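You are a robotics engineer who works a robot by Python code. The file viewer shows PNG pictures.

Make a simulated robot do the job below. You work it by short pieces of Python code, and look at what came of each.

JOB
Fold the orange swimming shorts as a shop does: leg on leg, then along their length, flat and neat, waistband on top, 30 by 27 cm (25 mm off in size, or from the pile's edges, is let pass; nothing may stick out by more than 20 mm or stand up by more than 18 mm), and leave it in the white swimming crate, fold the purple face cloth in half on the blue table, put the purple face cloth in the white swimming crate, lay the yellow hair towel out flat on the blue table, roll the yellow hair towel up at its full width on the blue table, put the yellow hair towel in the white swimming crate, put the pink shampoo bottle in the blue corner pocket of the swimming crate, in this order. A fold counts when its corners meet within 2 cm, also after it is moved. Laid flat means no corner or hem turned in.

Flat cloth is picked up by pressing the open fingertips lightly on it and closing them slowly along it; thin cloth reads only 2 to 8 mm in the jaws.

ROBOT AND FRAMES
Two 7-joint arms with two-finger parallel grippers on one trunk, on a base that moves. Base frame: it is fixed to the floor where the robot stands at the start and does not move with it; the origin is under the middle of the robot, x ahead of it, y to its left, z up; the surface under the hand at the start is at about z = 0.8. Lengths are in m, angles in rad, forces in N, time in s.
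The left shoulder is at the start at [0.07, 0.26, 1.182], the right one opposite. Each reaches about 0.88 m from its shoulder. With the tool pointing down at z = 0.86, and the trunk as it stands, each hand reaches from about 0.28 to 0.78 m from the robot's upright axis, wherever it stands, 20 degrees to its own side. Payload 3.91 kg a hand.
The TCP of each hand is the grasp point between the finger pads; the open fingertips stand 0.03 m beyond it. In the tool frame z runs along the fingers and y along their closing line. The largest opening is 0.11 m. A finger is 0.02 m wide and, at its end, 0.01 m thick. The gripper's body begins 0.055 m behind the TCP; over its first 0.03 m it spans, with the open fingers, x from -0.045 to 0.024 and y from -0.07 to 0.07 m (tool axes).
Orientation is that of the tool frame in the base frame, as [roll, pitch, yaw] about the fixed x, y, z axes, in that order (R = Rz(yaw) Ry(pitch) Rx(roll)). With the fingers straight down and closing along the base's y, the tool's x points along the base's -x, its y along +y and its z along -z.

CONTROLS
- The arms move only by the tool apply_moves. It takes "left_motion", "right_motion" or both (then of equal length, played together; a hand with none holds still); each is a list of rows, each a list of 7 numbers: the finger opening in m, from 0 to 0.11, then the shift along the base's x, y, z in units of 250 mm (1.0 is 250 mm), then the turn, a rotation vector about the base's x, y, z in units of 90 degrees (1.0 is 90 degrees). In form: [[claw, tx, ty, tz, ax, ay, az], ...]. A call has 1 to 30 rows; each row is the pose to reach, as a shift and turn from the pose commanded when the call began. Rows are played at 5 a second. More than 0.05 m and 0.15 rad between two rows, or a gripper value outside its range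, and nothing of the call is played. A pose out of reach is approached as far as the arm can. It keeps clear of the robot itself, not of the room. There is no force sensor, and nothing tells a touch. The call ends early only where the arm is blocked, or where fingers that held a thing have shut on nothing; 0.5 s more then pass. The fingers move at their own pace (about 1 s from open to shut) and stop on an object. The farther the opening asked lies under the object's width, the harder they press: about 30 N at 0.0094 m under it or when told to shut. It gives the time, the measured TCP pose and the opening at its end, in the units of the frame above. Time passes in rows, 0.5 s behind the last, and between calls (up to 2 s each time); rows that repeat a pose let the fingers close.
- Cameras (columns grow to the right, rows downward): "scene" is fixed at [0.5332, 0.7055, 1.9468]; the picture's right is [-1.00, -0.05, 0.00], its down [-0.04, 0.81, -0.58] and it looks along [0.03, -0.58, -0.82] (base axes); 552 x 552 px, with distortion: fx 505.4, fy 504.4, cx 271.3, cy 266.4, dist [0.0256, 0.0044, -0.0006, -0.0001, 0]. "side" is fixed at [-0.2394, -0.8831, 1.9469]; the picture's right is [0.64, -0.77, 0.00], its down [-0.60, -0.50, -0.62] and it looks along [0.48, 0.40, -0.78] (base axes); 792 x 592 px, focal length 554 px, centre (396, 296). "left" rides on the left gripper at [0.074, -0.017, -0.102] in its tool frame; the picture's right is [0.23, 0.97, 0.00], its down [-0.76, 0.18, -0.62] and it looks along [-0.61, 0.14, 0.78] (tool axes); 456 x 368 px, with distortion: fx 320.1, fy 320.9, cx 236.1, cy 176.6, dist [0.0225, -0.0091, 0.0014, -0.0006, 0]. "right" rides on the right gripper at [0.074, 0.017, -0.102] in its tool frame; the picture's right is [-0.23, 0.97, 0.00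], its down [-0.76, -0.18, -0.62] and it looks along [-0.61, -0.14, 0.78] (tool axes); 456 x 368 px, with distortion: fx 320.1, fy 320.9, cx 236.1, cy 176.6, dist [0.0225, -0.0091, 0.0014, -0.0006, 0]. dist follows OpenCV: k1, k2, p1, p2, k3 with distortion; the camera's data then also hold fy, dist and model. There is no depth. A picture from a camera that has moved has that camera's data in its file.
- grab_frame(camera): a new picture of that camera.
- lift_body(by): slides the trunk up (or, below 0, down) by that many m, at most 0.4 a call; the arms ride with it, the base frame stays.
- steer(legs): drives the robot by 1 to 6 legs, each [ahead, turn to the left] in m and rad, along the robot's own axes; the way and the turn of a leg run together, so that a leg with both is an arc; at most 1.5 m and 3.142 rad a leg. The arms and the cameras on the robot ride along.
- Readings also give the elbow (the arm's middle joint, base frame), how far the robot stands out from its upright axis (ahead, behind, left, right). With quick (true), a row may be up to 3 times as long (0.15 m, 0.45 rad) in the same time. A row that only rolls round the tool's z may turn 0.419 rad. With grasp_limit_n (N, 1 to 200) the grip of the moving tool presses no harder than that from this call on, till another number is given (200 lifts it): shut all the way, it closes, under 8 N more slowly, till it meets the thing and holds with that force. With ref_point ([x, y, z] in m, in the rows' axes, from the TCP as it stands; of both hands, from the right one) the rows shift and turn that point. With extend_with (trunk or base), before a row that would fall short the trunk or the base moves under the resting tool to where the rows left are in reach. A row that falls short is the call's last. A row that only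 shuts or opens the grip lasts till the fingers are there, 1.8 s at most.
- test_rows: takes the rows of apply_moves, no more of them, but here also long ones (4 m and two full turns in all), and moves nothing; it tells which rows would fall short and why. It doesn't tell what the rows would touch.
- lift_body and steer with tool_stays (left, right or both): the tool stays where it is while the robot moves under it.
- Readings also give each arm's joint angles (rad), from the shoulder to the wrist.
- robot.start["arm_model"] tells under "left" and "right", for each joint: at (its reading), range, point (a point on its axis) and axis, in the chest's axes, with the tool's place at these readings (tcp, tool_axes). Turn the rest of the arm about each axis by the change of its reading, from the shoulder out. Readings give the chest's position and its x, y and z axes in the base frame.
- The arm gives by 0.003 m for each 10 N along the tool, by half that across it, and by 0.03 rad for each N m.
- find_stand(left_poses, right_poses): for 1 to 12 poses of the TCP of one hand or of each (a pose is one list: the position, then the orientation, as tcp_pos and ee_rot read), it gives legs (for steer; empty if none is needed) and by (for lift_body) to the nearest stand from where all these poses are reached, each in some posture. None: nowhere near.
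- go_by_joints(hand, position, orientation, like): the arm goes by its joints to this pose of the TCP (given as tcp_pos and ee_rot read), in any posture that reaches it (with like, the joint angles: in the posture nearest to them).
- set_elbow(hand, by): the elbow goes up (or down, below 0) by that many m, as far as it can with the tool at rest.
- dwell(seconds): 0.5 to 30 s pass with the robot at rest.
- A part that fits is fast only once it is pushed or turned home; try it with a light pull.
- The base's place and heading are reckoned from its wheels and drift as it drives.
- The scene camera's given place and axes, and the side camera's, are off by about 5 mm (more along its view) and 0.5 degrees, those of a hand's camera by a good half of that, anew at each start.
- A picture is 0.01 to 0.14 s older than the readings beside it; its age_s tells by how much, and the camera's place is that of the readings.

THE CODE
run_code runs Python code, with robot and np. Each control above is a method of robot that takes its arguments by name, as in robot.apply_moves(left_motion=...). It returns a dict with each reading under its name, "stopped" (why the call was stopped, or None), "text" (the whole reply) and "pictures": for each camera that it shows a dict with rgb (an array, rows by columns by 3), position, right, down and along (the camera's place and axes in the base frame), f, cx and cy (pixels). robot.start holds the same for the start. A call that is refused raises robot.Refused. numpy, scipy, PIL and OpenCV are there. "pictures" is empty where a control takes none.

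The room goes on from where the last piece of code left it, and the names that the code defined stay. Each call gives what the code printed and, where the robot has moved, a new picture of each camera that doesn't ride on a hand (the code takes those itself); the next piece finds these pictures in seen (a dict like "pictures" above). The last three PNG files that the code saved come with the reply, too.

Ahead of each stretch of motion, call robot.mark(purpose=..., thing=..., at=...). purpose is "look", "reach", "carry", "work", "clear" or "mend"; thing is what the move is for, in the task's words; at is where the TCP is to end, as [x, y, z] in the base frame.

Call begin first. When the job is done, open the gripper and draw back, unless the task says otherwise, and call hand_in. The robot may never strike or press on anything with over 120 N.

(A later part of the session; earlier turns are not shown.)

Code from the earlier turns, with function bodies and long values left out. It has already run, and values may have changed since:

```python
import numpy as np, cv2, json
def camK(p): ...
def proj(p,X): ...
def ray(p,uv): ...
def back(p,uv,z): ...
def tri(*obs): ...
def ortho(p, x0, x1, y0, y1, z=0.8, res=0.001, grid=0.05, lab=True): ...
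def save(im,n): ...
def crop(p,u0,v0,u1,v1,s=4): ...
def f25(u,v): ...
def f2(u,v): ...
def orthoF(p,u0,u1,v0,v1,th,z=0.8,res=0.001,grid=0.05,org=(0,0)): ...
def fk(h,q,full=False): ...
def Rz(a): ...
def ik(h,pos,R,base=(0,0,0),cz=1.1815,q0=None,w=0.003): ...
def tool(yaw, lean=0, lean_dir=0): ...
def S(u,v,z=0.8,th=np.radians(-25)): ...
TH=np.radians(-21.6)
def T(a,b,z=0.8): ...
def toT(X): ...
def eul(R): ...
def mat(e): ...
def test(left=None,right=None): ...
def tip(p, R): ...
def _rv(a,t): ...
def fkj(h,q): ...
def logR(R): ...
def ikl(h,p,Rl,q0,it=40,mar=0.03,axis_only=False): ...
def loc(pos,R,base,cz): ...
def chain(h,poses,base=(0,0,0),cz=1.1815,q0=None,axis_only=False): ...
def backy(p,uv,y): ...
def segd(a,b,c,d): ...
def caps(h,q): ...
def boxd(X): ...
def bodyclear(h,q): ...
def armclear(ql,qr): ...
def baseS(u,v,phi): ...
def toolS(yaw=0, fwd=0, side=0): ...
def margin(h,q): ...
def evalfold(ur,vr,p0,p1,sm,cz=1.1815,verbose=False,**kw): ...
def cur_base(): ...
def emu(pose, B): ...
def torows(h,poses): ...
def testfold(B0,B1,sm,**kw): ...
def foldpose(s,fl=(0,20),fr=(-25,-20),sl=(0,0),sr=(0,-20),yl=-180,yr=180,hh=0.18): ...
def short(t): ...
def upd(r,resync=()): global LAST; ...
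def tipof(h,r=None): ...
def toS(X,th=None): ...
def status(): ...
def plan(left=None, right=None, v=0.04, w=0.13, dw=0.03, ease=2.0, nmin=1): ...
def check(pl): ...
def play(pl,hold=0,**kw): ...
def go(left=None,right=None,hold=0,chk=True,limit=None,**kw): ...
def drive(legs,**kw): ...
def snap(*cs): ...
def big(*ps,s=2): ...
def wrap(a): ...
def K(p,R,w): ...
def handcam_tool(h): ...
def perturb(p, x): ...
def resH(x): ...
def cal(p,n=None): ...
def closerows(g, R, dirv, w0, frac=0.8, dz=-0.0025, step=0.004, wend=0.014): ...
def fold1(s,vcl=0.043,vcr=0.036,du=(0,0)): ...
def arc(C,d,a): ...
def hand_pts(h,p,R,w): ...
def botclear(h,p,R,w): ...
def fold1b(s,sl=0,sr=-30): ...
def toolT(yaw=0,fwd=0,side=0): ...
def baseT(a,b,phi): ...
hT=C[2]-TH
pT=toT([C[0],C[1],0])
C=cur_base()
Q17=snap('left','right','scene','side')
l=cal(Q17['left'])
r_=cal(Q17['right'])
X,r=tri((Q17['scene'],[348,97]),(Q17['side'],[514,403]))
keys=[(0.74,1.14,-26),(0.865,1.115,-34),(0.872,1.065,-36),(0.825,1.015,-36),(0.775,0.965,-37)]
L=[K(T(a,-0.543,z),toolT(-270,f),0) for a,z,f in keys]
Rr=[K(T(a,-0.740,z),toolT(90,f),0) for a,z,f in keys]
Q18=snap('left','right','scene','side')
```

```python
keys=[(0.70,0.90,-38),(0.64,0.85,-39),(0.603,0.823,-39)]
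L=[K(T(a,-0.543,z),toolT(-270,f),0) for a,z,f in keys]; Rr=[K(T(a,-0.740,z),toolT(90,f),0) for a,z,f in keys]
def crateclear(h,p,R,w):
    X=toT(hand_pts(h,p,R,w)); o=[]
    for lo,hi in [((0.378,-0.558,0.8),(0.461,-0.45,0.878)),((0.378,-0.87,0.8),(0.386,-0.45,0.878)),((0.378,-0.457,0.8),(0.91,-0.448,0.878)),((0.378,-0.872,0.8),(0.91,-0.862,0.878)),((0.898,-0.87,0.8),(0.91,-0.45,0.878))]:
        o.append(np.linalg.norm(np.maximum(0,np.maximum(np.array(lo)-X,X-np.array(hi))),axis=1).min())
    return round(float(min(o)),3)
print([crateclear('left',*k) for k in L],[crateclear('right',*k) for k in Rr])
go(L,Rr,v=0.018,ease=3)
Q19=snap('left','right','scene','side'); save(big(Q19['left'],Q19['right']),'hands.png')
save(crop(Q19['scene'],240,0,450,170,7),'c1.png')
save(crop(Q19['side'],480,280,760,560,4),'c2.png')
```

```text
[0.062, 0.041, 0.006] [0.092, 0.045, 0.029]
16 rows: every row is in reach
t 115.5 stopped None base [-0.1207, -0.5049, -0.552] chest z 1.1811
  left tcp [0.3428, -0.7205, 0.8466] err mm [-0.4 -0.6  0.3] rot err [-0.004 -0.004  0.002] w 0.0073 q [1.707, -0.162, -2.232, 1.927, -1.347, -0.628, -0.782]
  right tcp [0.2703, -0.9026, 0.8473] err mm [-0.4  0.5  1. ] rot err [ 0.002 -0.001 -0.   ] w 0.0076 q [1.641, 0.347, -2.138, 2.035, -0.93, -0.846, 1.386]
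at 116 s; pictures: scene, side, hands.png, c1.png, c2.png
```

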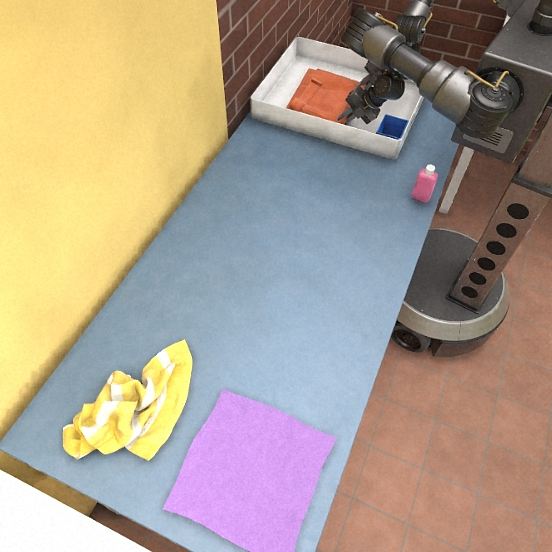

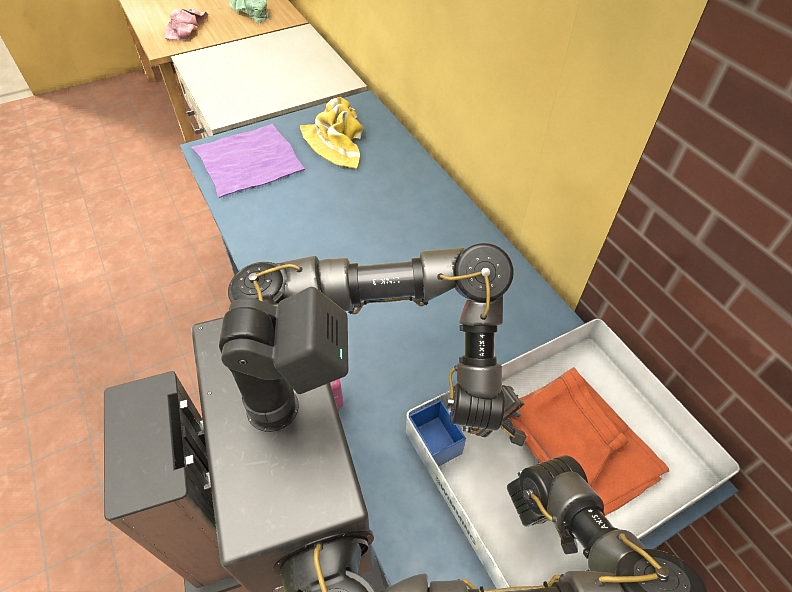

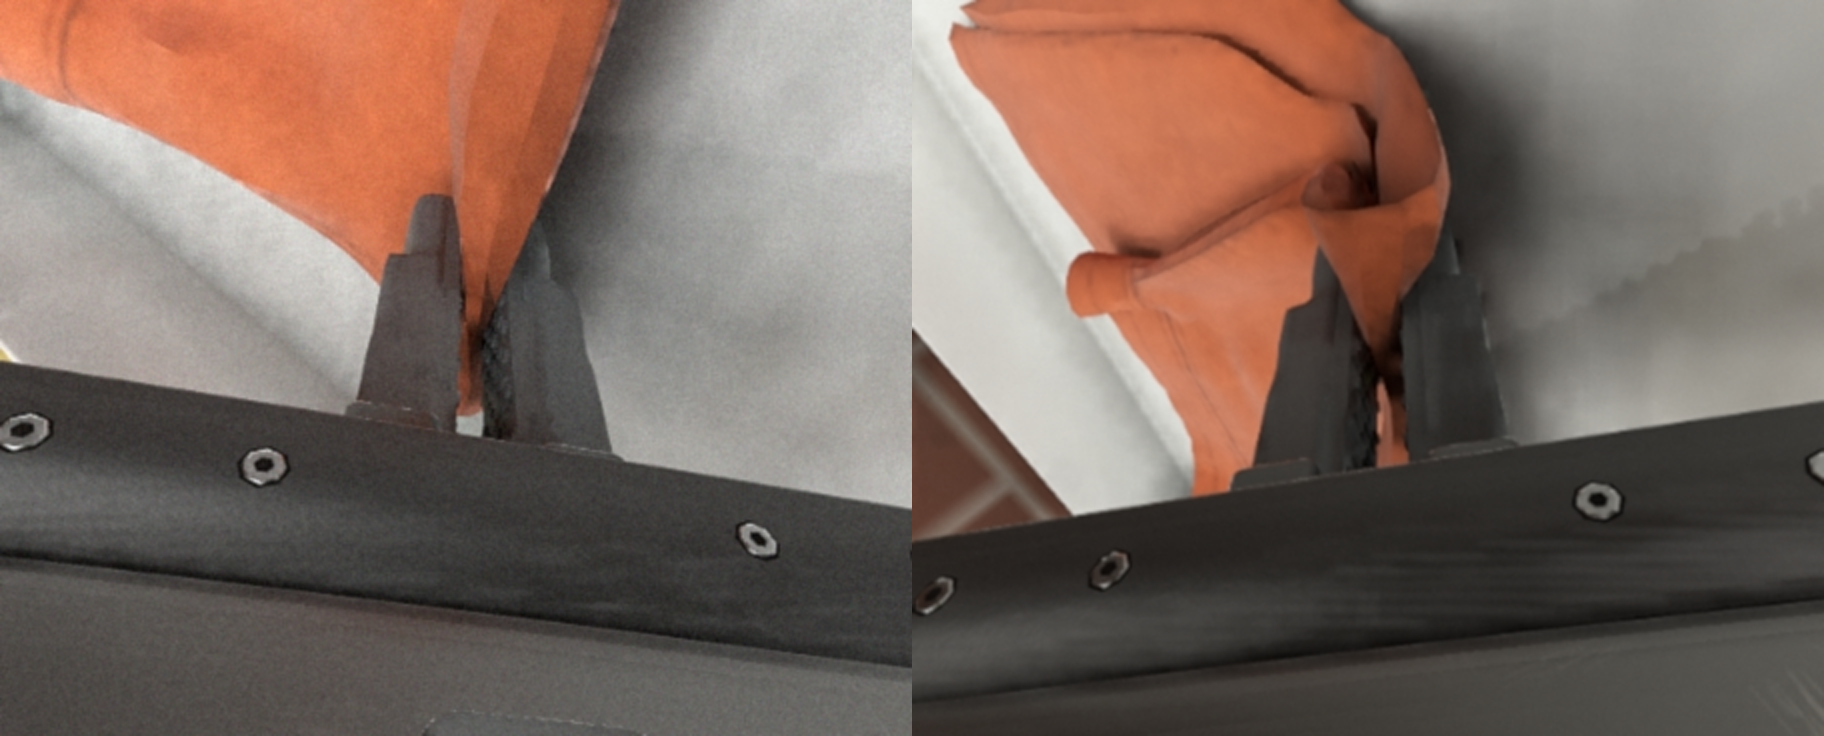

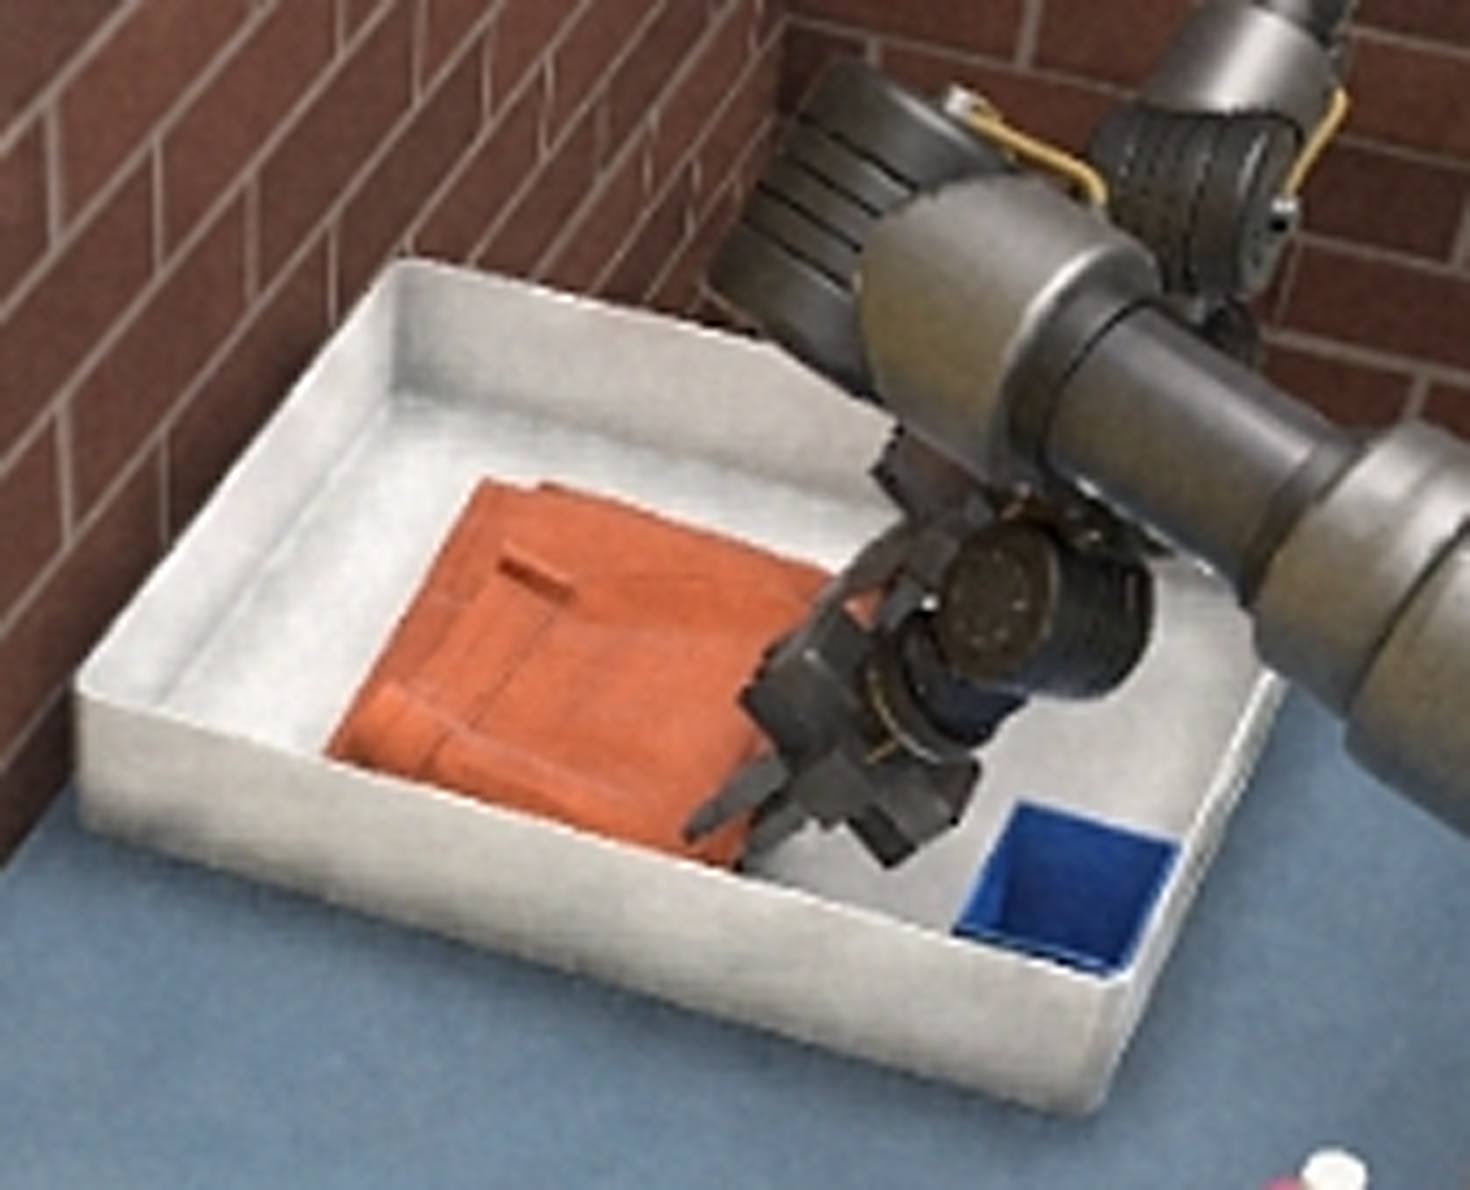

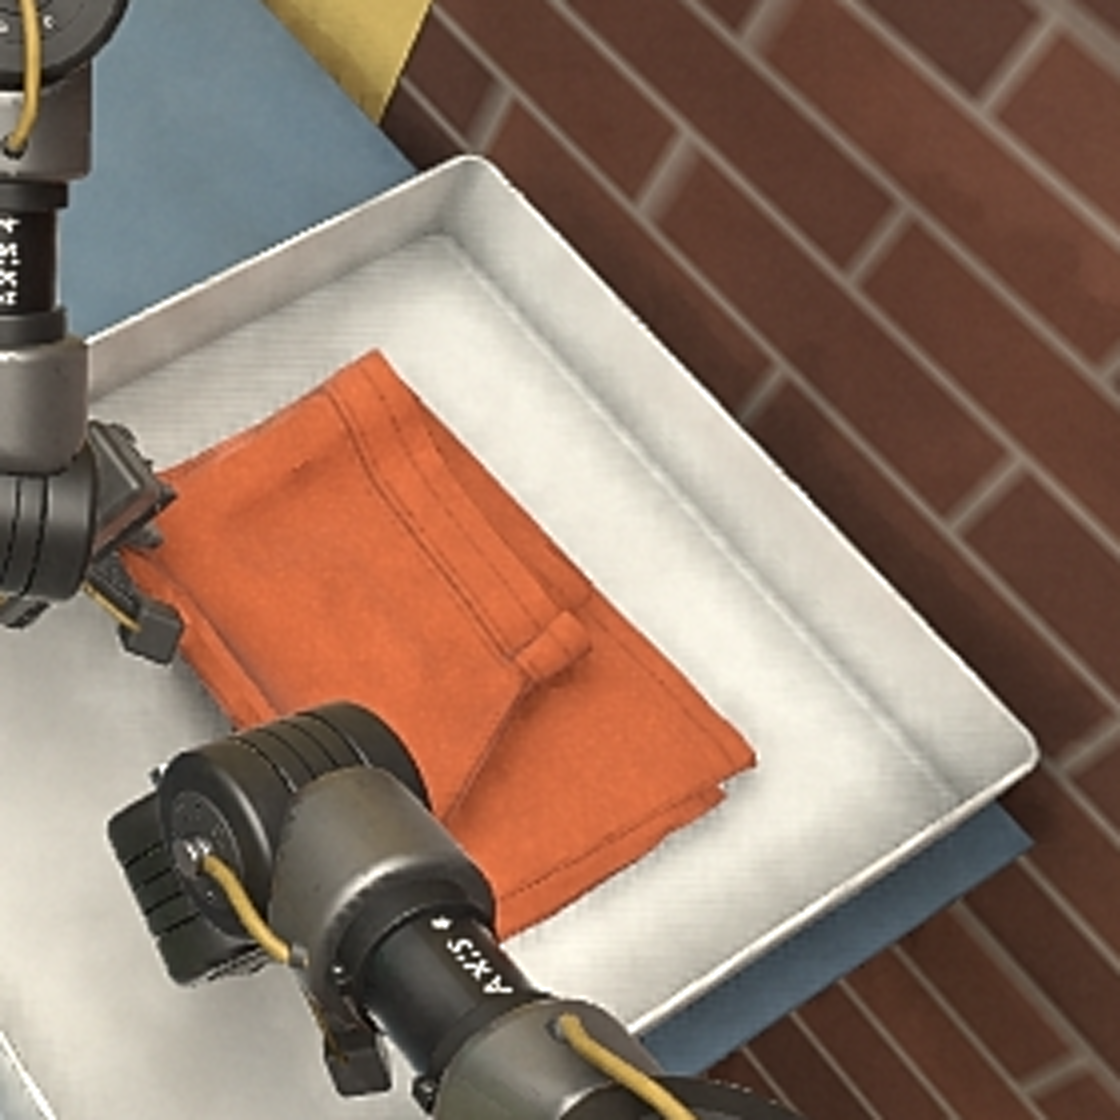

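```python
keys=[(0.607,0.829,-36,0.028),(0.585,0.833,-23,0.035),(0.555,0.842,-8,0.04),(0.55,0.90,-8,0.04)]
L=[K(T(a,-0.543,z),toolT(-270,f),w) for a,z,f,w in keys]; Rr=[K(T(a,-0.740,z),toolT(90,f),w) for a,z,f,w in keys]
pl=plan(L,Rr,v=0.016,w=0.1,dw=0.012,ease=1.5)
print([crateclear('left',*k) for k in pl['left']])
if check(pl):
    robot.mark(purpose='clear',thing='orange swimming shorts',at=list(map(float,L[-1][0])))
    play(pl)
Q20=snap('left','right','scene','side'); save(big(Q20['left'],Q20['right']),'hands.png')
save(np.hstack([crop(Q20['scene'],260,40,420,160,6),crop(Q20['side'],480,340,720,580,3)]),'c1.png')
ims=[orthoF(c,0.5,0.92,-0.88,-0.44,TH,z=0.812,res=0.0007,grid=0.02) for c in [Q20['scene'],Q20['side'],cal(Q20['right'])]]
save(np.hstack(ims),'o1.png')
```

```text
[0.009, 0.015, 0.019, 0.025, 0.03, 0.026, 0.027, 0.035, 0.048, 0.048, 0.053, 0.061, 0.062]
13 rows: every row is in reach
t 118.6 stopped None base [-0.1207, -0.5049, -0.552] chest z 1.1821
  left tcp [0.3069, -0.7059, 0.9301] err mm [-0.7 -0.1  0.4] rot err [ 0.  0. -0.] w 0.0405 q [1.873, 0.087, -1.944, 1.932, -1.201, 0.035, -1.148]
  right tcp [0.235, -0.8893, 0.9301] err mm [-0.1 -0.3  0.4] rot err [ 0.001 -0.003  0.002] w 0.0389 q [1.874, 0.346, -1.991, 1.957, -1.15, 0.009, 1.407]
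at 119 s; pictures: scene, side, hands.png, c1.png, o1.png
```

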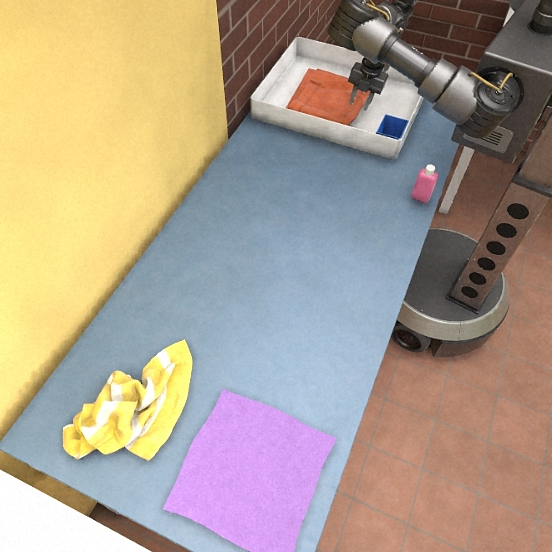

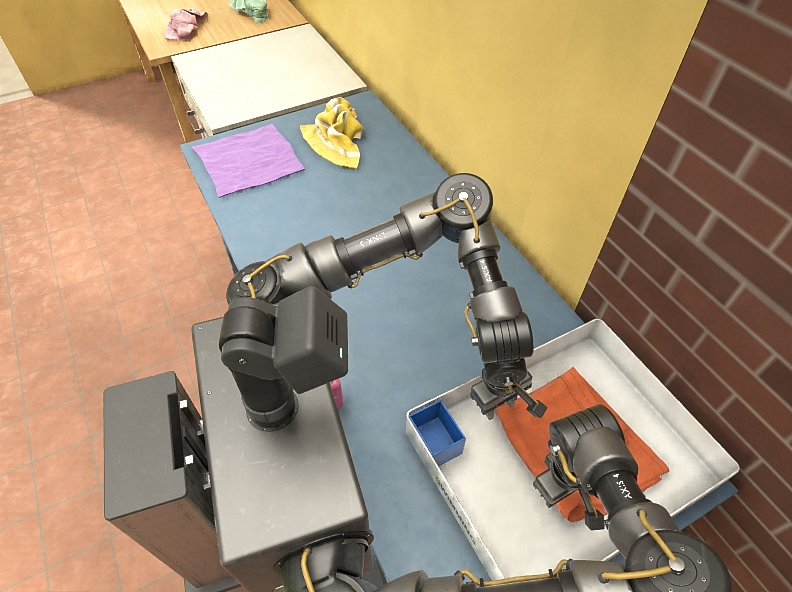

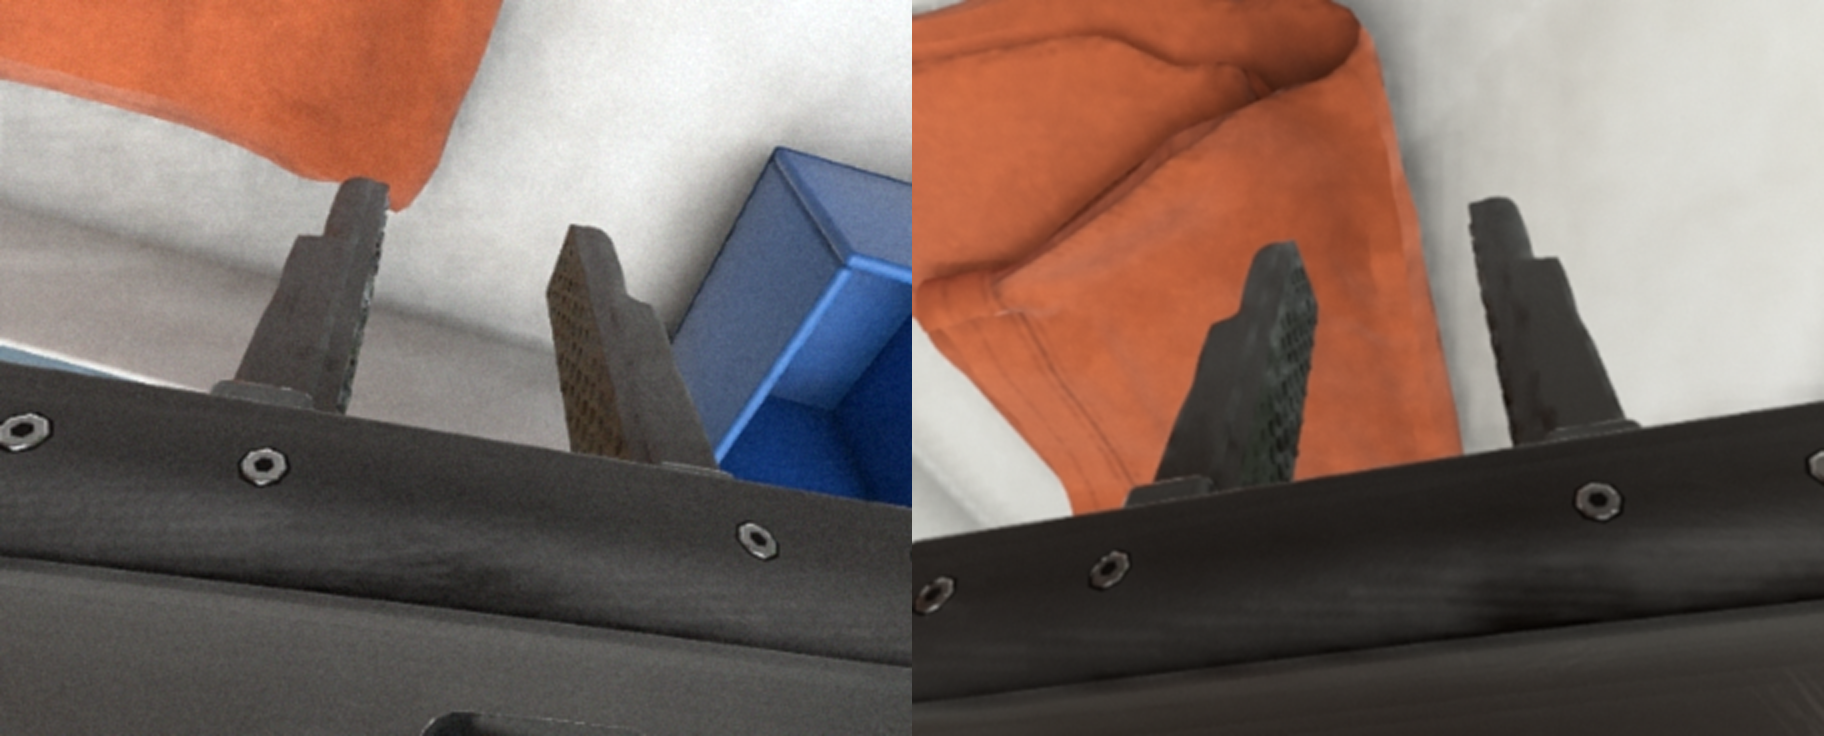

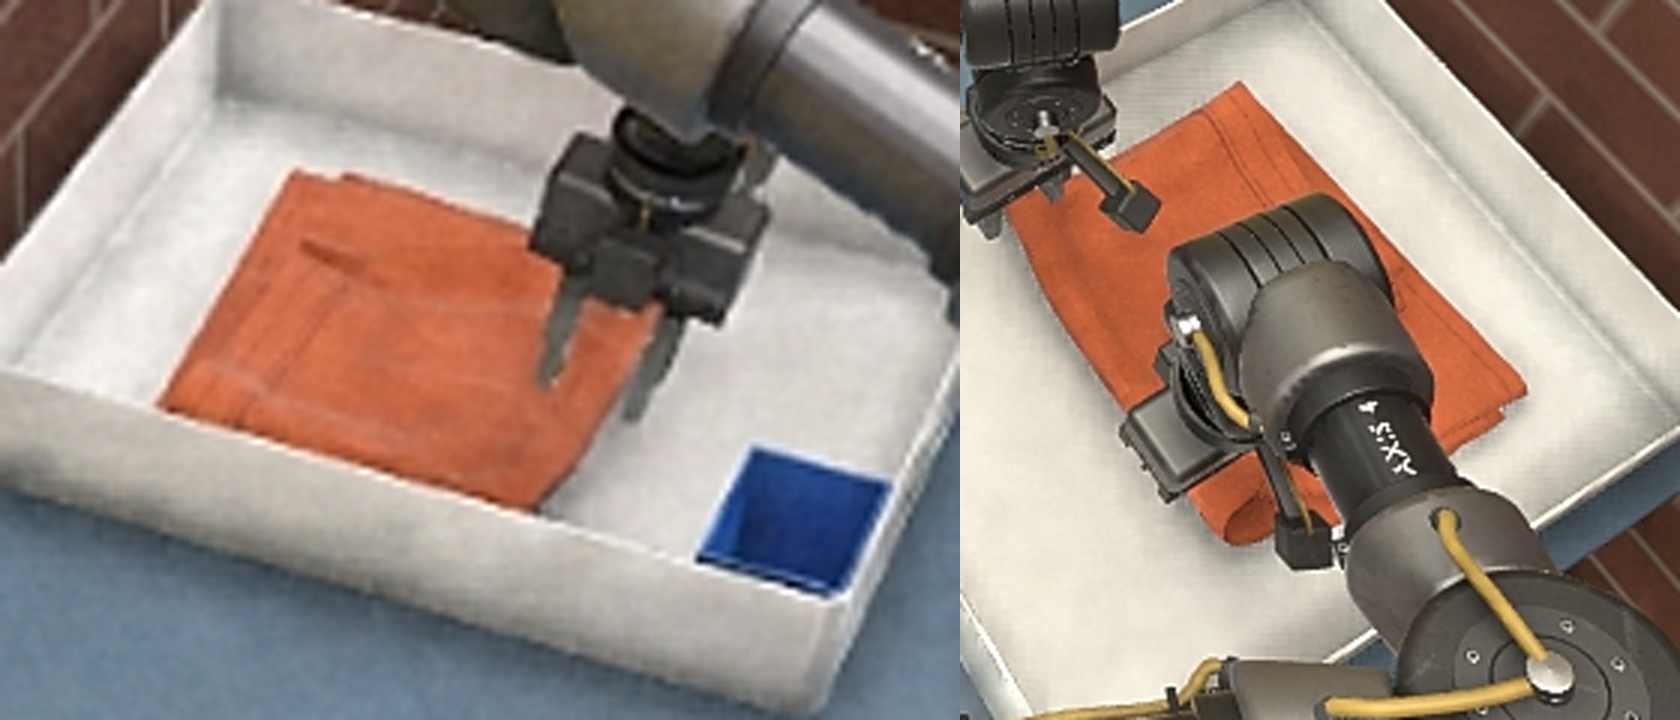

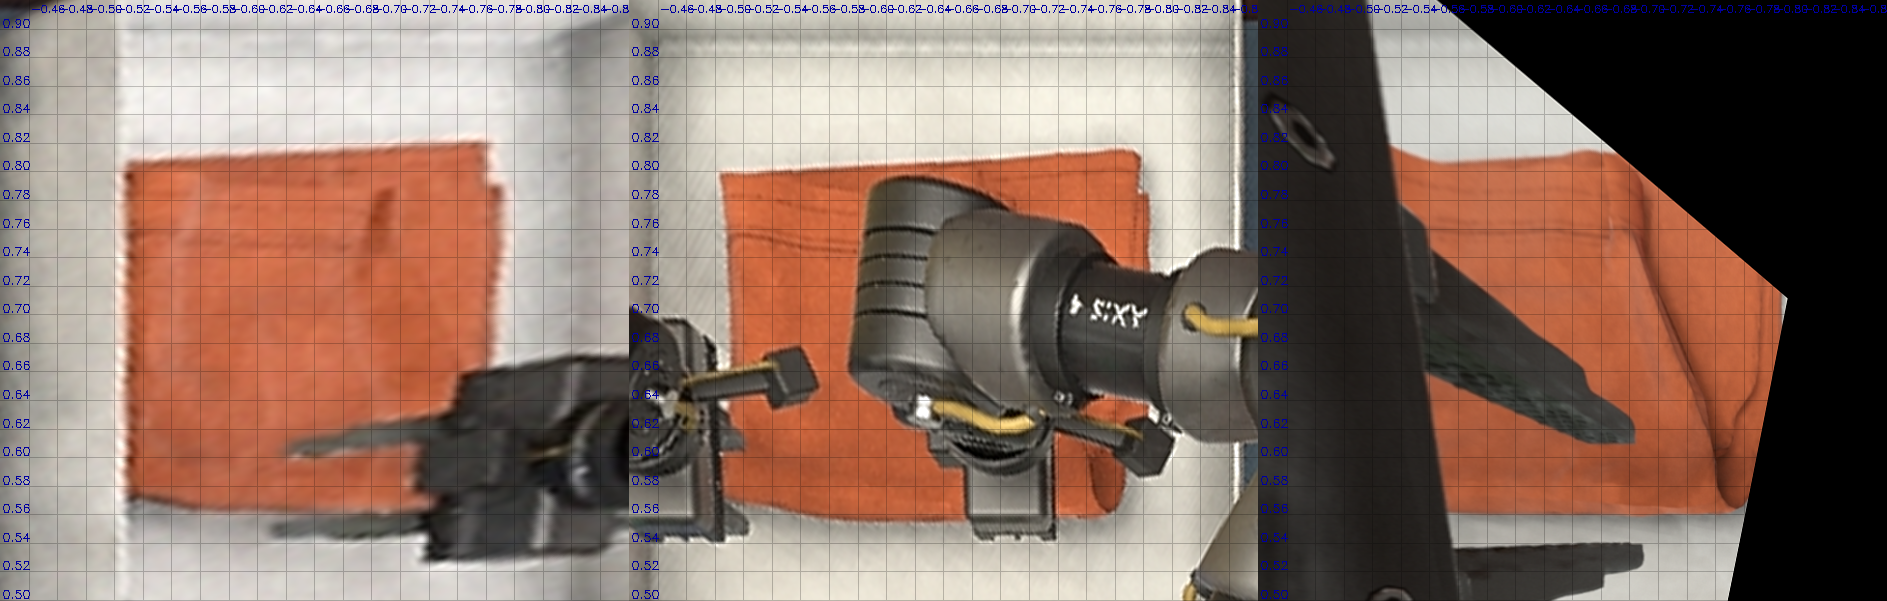

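```python
save(crop(Q19['side'],540,355,680,500,9),'c1.png')
save(big(Q19['right'],s=3),'c2.png')
r19=cal(Q19['right']); r20=cal(Q20['right']); l19=cal(Q19['left']); l20=cal(Q20['left'])
X,r=tri((r19,f2(953-912,28)),(Q19['side'],[480+755/4,280+765/4])); print('hem corner upper',toT(X),r)
X,r=tri((r20,f2(1357-912,20)),(Q20['side'],[480+(1228-960)/3,340+540/3])); print('loop end',toT(X),r)
```

```text
hem corner upper [ 0.807 -0.798  0.817] [0.0007824739545562742, 0.0007824739545559099]
loop end [ 0.565 -0.776  0.811] [0.000980377429220966, 0.0009803774292210102]
at 119 s; pictures: c1.png, c2.png
```

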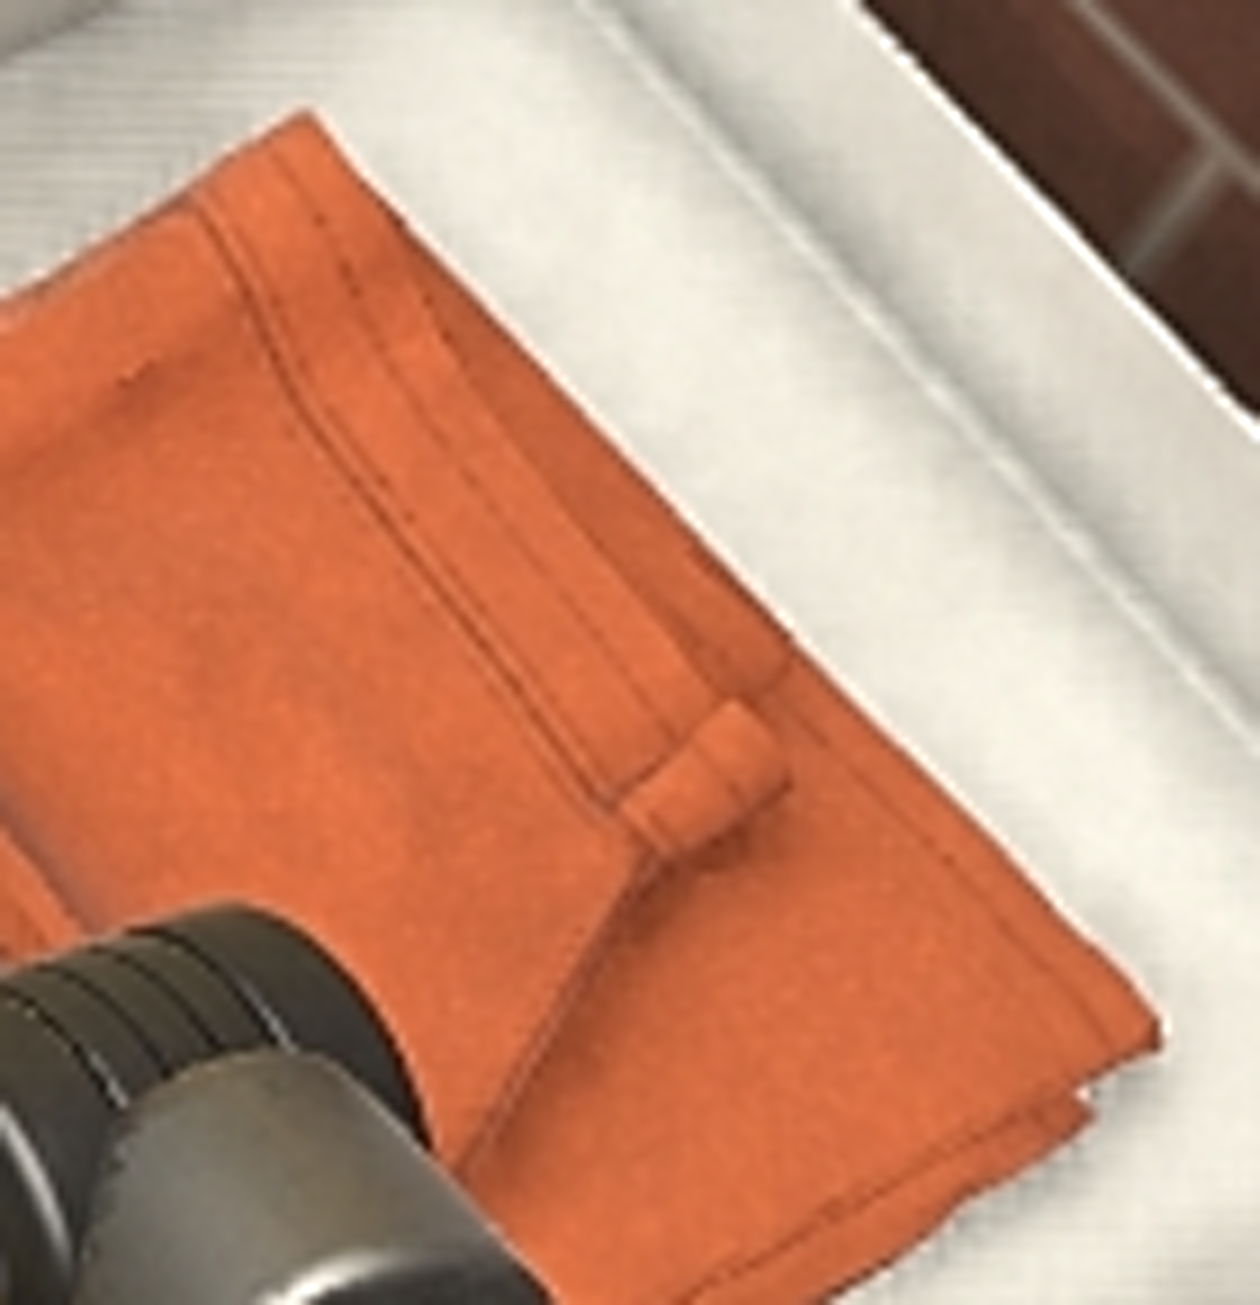

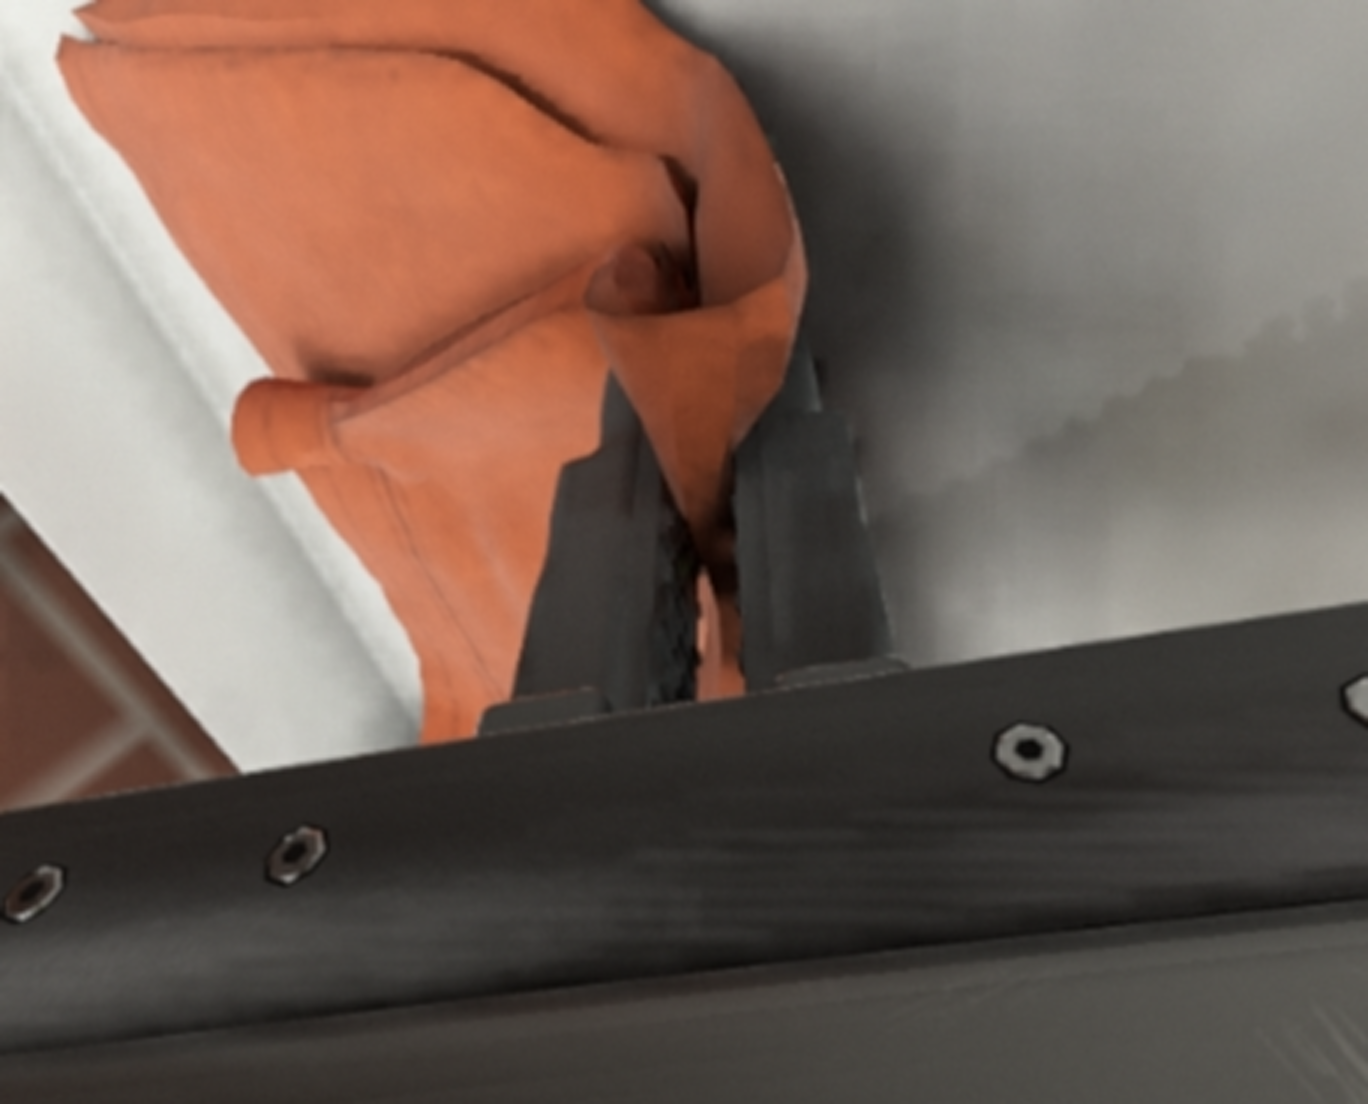

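```python
def cp(x,y,o,s): return [o[0]+(x+.5)/s-.5,o[1]+(y+.5)/s-.5]
X,r=tri((r19,cp(236,440,(0,0),3)),(Q19['side'],cp(742,702,(540,355),9)),(Q19['scene'],cp(503,545,(240,0),7))); print('kink top far',toT(X),r)
X,r=tri((r19,cp(58,50,(0,0),3)),(Q19['side'],cp(1160,1030,(540,355),9)),(Q19['scene'],cp(485,480,(240,0),7))); print('hem corner',toT(X),r)
X,r=tri((r19,cp(76,14,(0,0),3)),(Q19['side'],cp(1094,1112,(540,355),9)),(Q19['scene'],cp(545,485,(240,0),7))); print('lower hem corner',toT(X),r)
X,r=tri((Q19['side'],cp(308,110,(540,355),9)),(Q19['scene'],cp(368,690,(240,0),7))); print('loop far',toT(X),r)
X,r=tri((Q19['side'],cp(195,208,(540,355),9)),(l19,f2(70,103))); print('waist seam at loop',toT(X),r)
X,r=tri((Q19['side'],cp(610,812,(540,355),9)),(r19,cp(345,462,(0,0),3))); print('waist seam at kink',toT(X),r)
for z in (0.805,0.81,0.82,0.83): print(z,'left fold corner',toT(back(l20,f2(400,210),z)),'crest',toT(back(l20,f2(470,90),z)),'edge',toT(back(l20,f2(130,110),z)), 'right crest',toT(back(r20,f2(1420-912,250),z)))
X,r=tri((l20,f2(778,149)),(Q20['side'],[443.3,463.5])); print('pocket foot',toT(X),r)
X,r=tri((l20,f2(850,262)),(Q20['side'],f2(931,876)),(Q20['scene'],f25(964,287))); print('pocket top',toT(X),r)
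save(big(Q20['right'],s=4)[:1100],'c1.png')
```

```text
kink top far [ 0.774 -0.695  0.839] [0.006663040823515788, 0.006065792251238504, 0.002449877393019879]
hem corner [ 0.821 -0.793  0.808] [0.006576188951009843, 0.004471308159930217, 0.004898755324848058]
lower hem corner [ 0.79  -0.801  0.81 ] [0.006565971662852619, 0.0030426011391991863, 0.005222334851144236]
loop far [ 0.776 -0.522  0.86 ] [0.004626140739991479, 0.004626140739991648]
waist seam at loop [ 0.732 -0.529  0.852] [0.0005200584232331956, 0.0005200584232330749]
waist seam at kink [ 0.725 -0.7    0.836] [0.002573499048223826, 0.0025734990482237426]
0.805 left fold corner [ 0.582 -0.498  0.805] crest [ 0.565 -0.549  0.805] edge [ 0.689 -0.508  0.805] right crest [ 0.562 -0.688  0.805]
0.81 left fold corner [ 0.581 -0.501  0.81 ] crest [ 0.565 -0.551  0.81 ] edge [ 0.686 -0.51   0.81 ] right crest [ 0.561 -0.691  0.81 ]
0.82 left fold corner [ 0.58  -0.506  0.82 ] crest [ 0.564 -0.554  0.82 ] edge [ 0.68  -0.515  0.82 ] right crest [ 0.559 -0.696  0.82 ]
0.83 left fold corner [ 0.578 -0.511  0.83 ] crest [ 0.563 -0.557  0.83 ] edge [ 0.673 -0.52   0.83 ] right crest [ 0.557 -0.702  0.83 ]
pocket foot [ 0.427 -0.537  0.727] [0.0021666503427934408, 0.0021666503427935184]
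pocket top [ 0.457 -0.554  0.875] [0.0031086900929171647, 0.0016665580299782925, 0.00426183330921101]
at 119 s; pictures: c1.png
```

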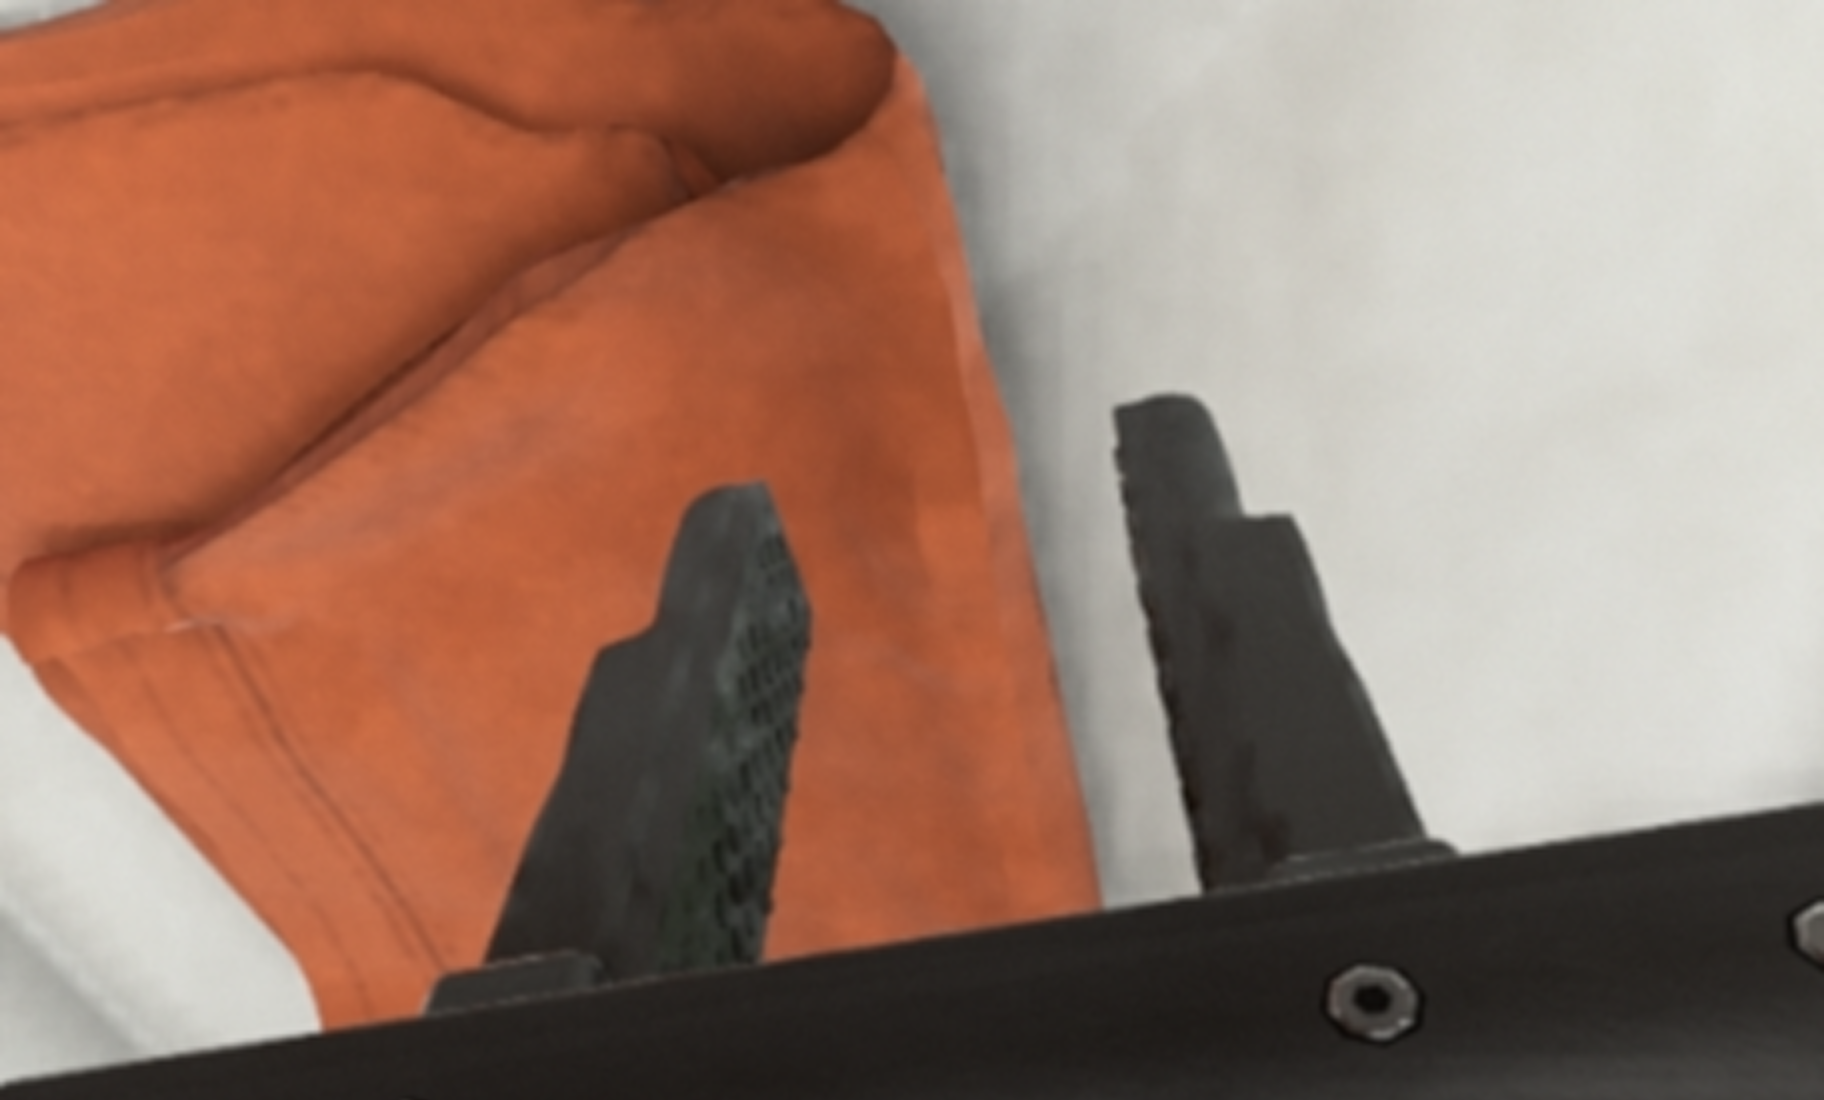

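```python
robot.mark(purpose='reach',thing='orange swimming shorts',at=list(map(float,T(0.76,-0.54,0.86))))
drive([[0.07,0]])
Q21=snap('left','right','scene','side')
L=[K(T(0.70,-0.565,0.905),toolT(-270,-5,6),0.02),K(T(0.755,-0.57,0.895),toolT(-270,-3,10),0.016)]
Rr=[K(T(0.69,-0.745,0.905),toolT(90,-5,-4),0.02),K(T(0.755,-0.73,0.89),toolT(90,-3,-8),0.016)]
go(L,Rr,v=0.03)
Q22=snap('left','right','scene','side'); save(np.vstack([big(Q21['left'],Q21['right']),big(Q22['left'],Q22['right'])]),'hands.png')
```

```text
t 120.3 stopped None base [-0.0604, -0.5427, -0.548] chest z 1.1822
  left tcp [0.3647, -0.7422, 0.9313] err mm [0. 0. 0.] rot err [0. 0. 0.] w 0.0405 q [1.873, 0.087, -1.944, 1.932, -1.201, 0.035, -1.15]
  right tcp [0.2927, -0.9254, 0.9313] err mm [0. 0. 0.] rot err [0. 0. 0.] w 0.0389 q [1.873, 0.344, -1.993, 1.957, -1.15, 0.009, 1.407]
8 rows: every row is in reach
t 122.5 stopped None base [-0.0604, -0.5426, -0.548] chest z 1.1821
  left tcp [0.4944, -0.8036, 0.9232] err mm [ 1.8 -1.1 -1.3] rot err [0.002 0.002 0.004] w 0.0154 q [1.784, 0.159, -1.998, 1.365, -1.042, 0.264, -1.707]
  right tcp [0.4322, -0.9606, 0.9183] err mm [ 1.9 -0.6 -1.4] rot err [-0.001  0.001 -0.001] w 0.0163 q [1.759, 0.129, -2.039, 1.15, -1.086, 0.396, 0.911]
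at 123 s; pictures: scene, side, hands.png
```

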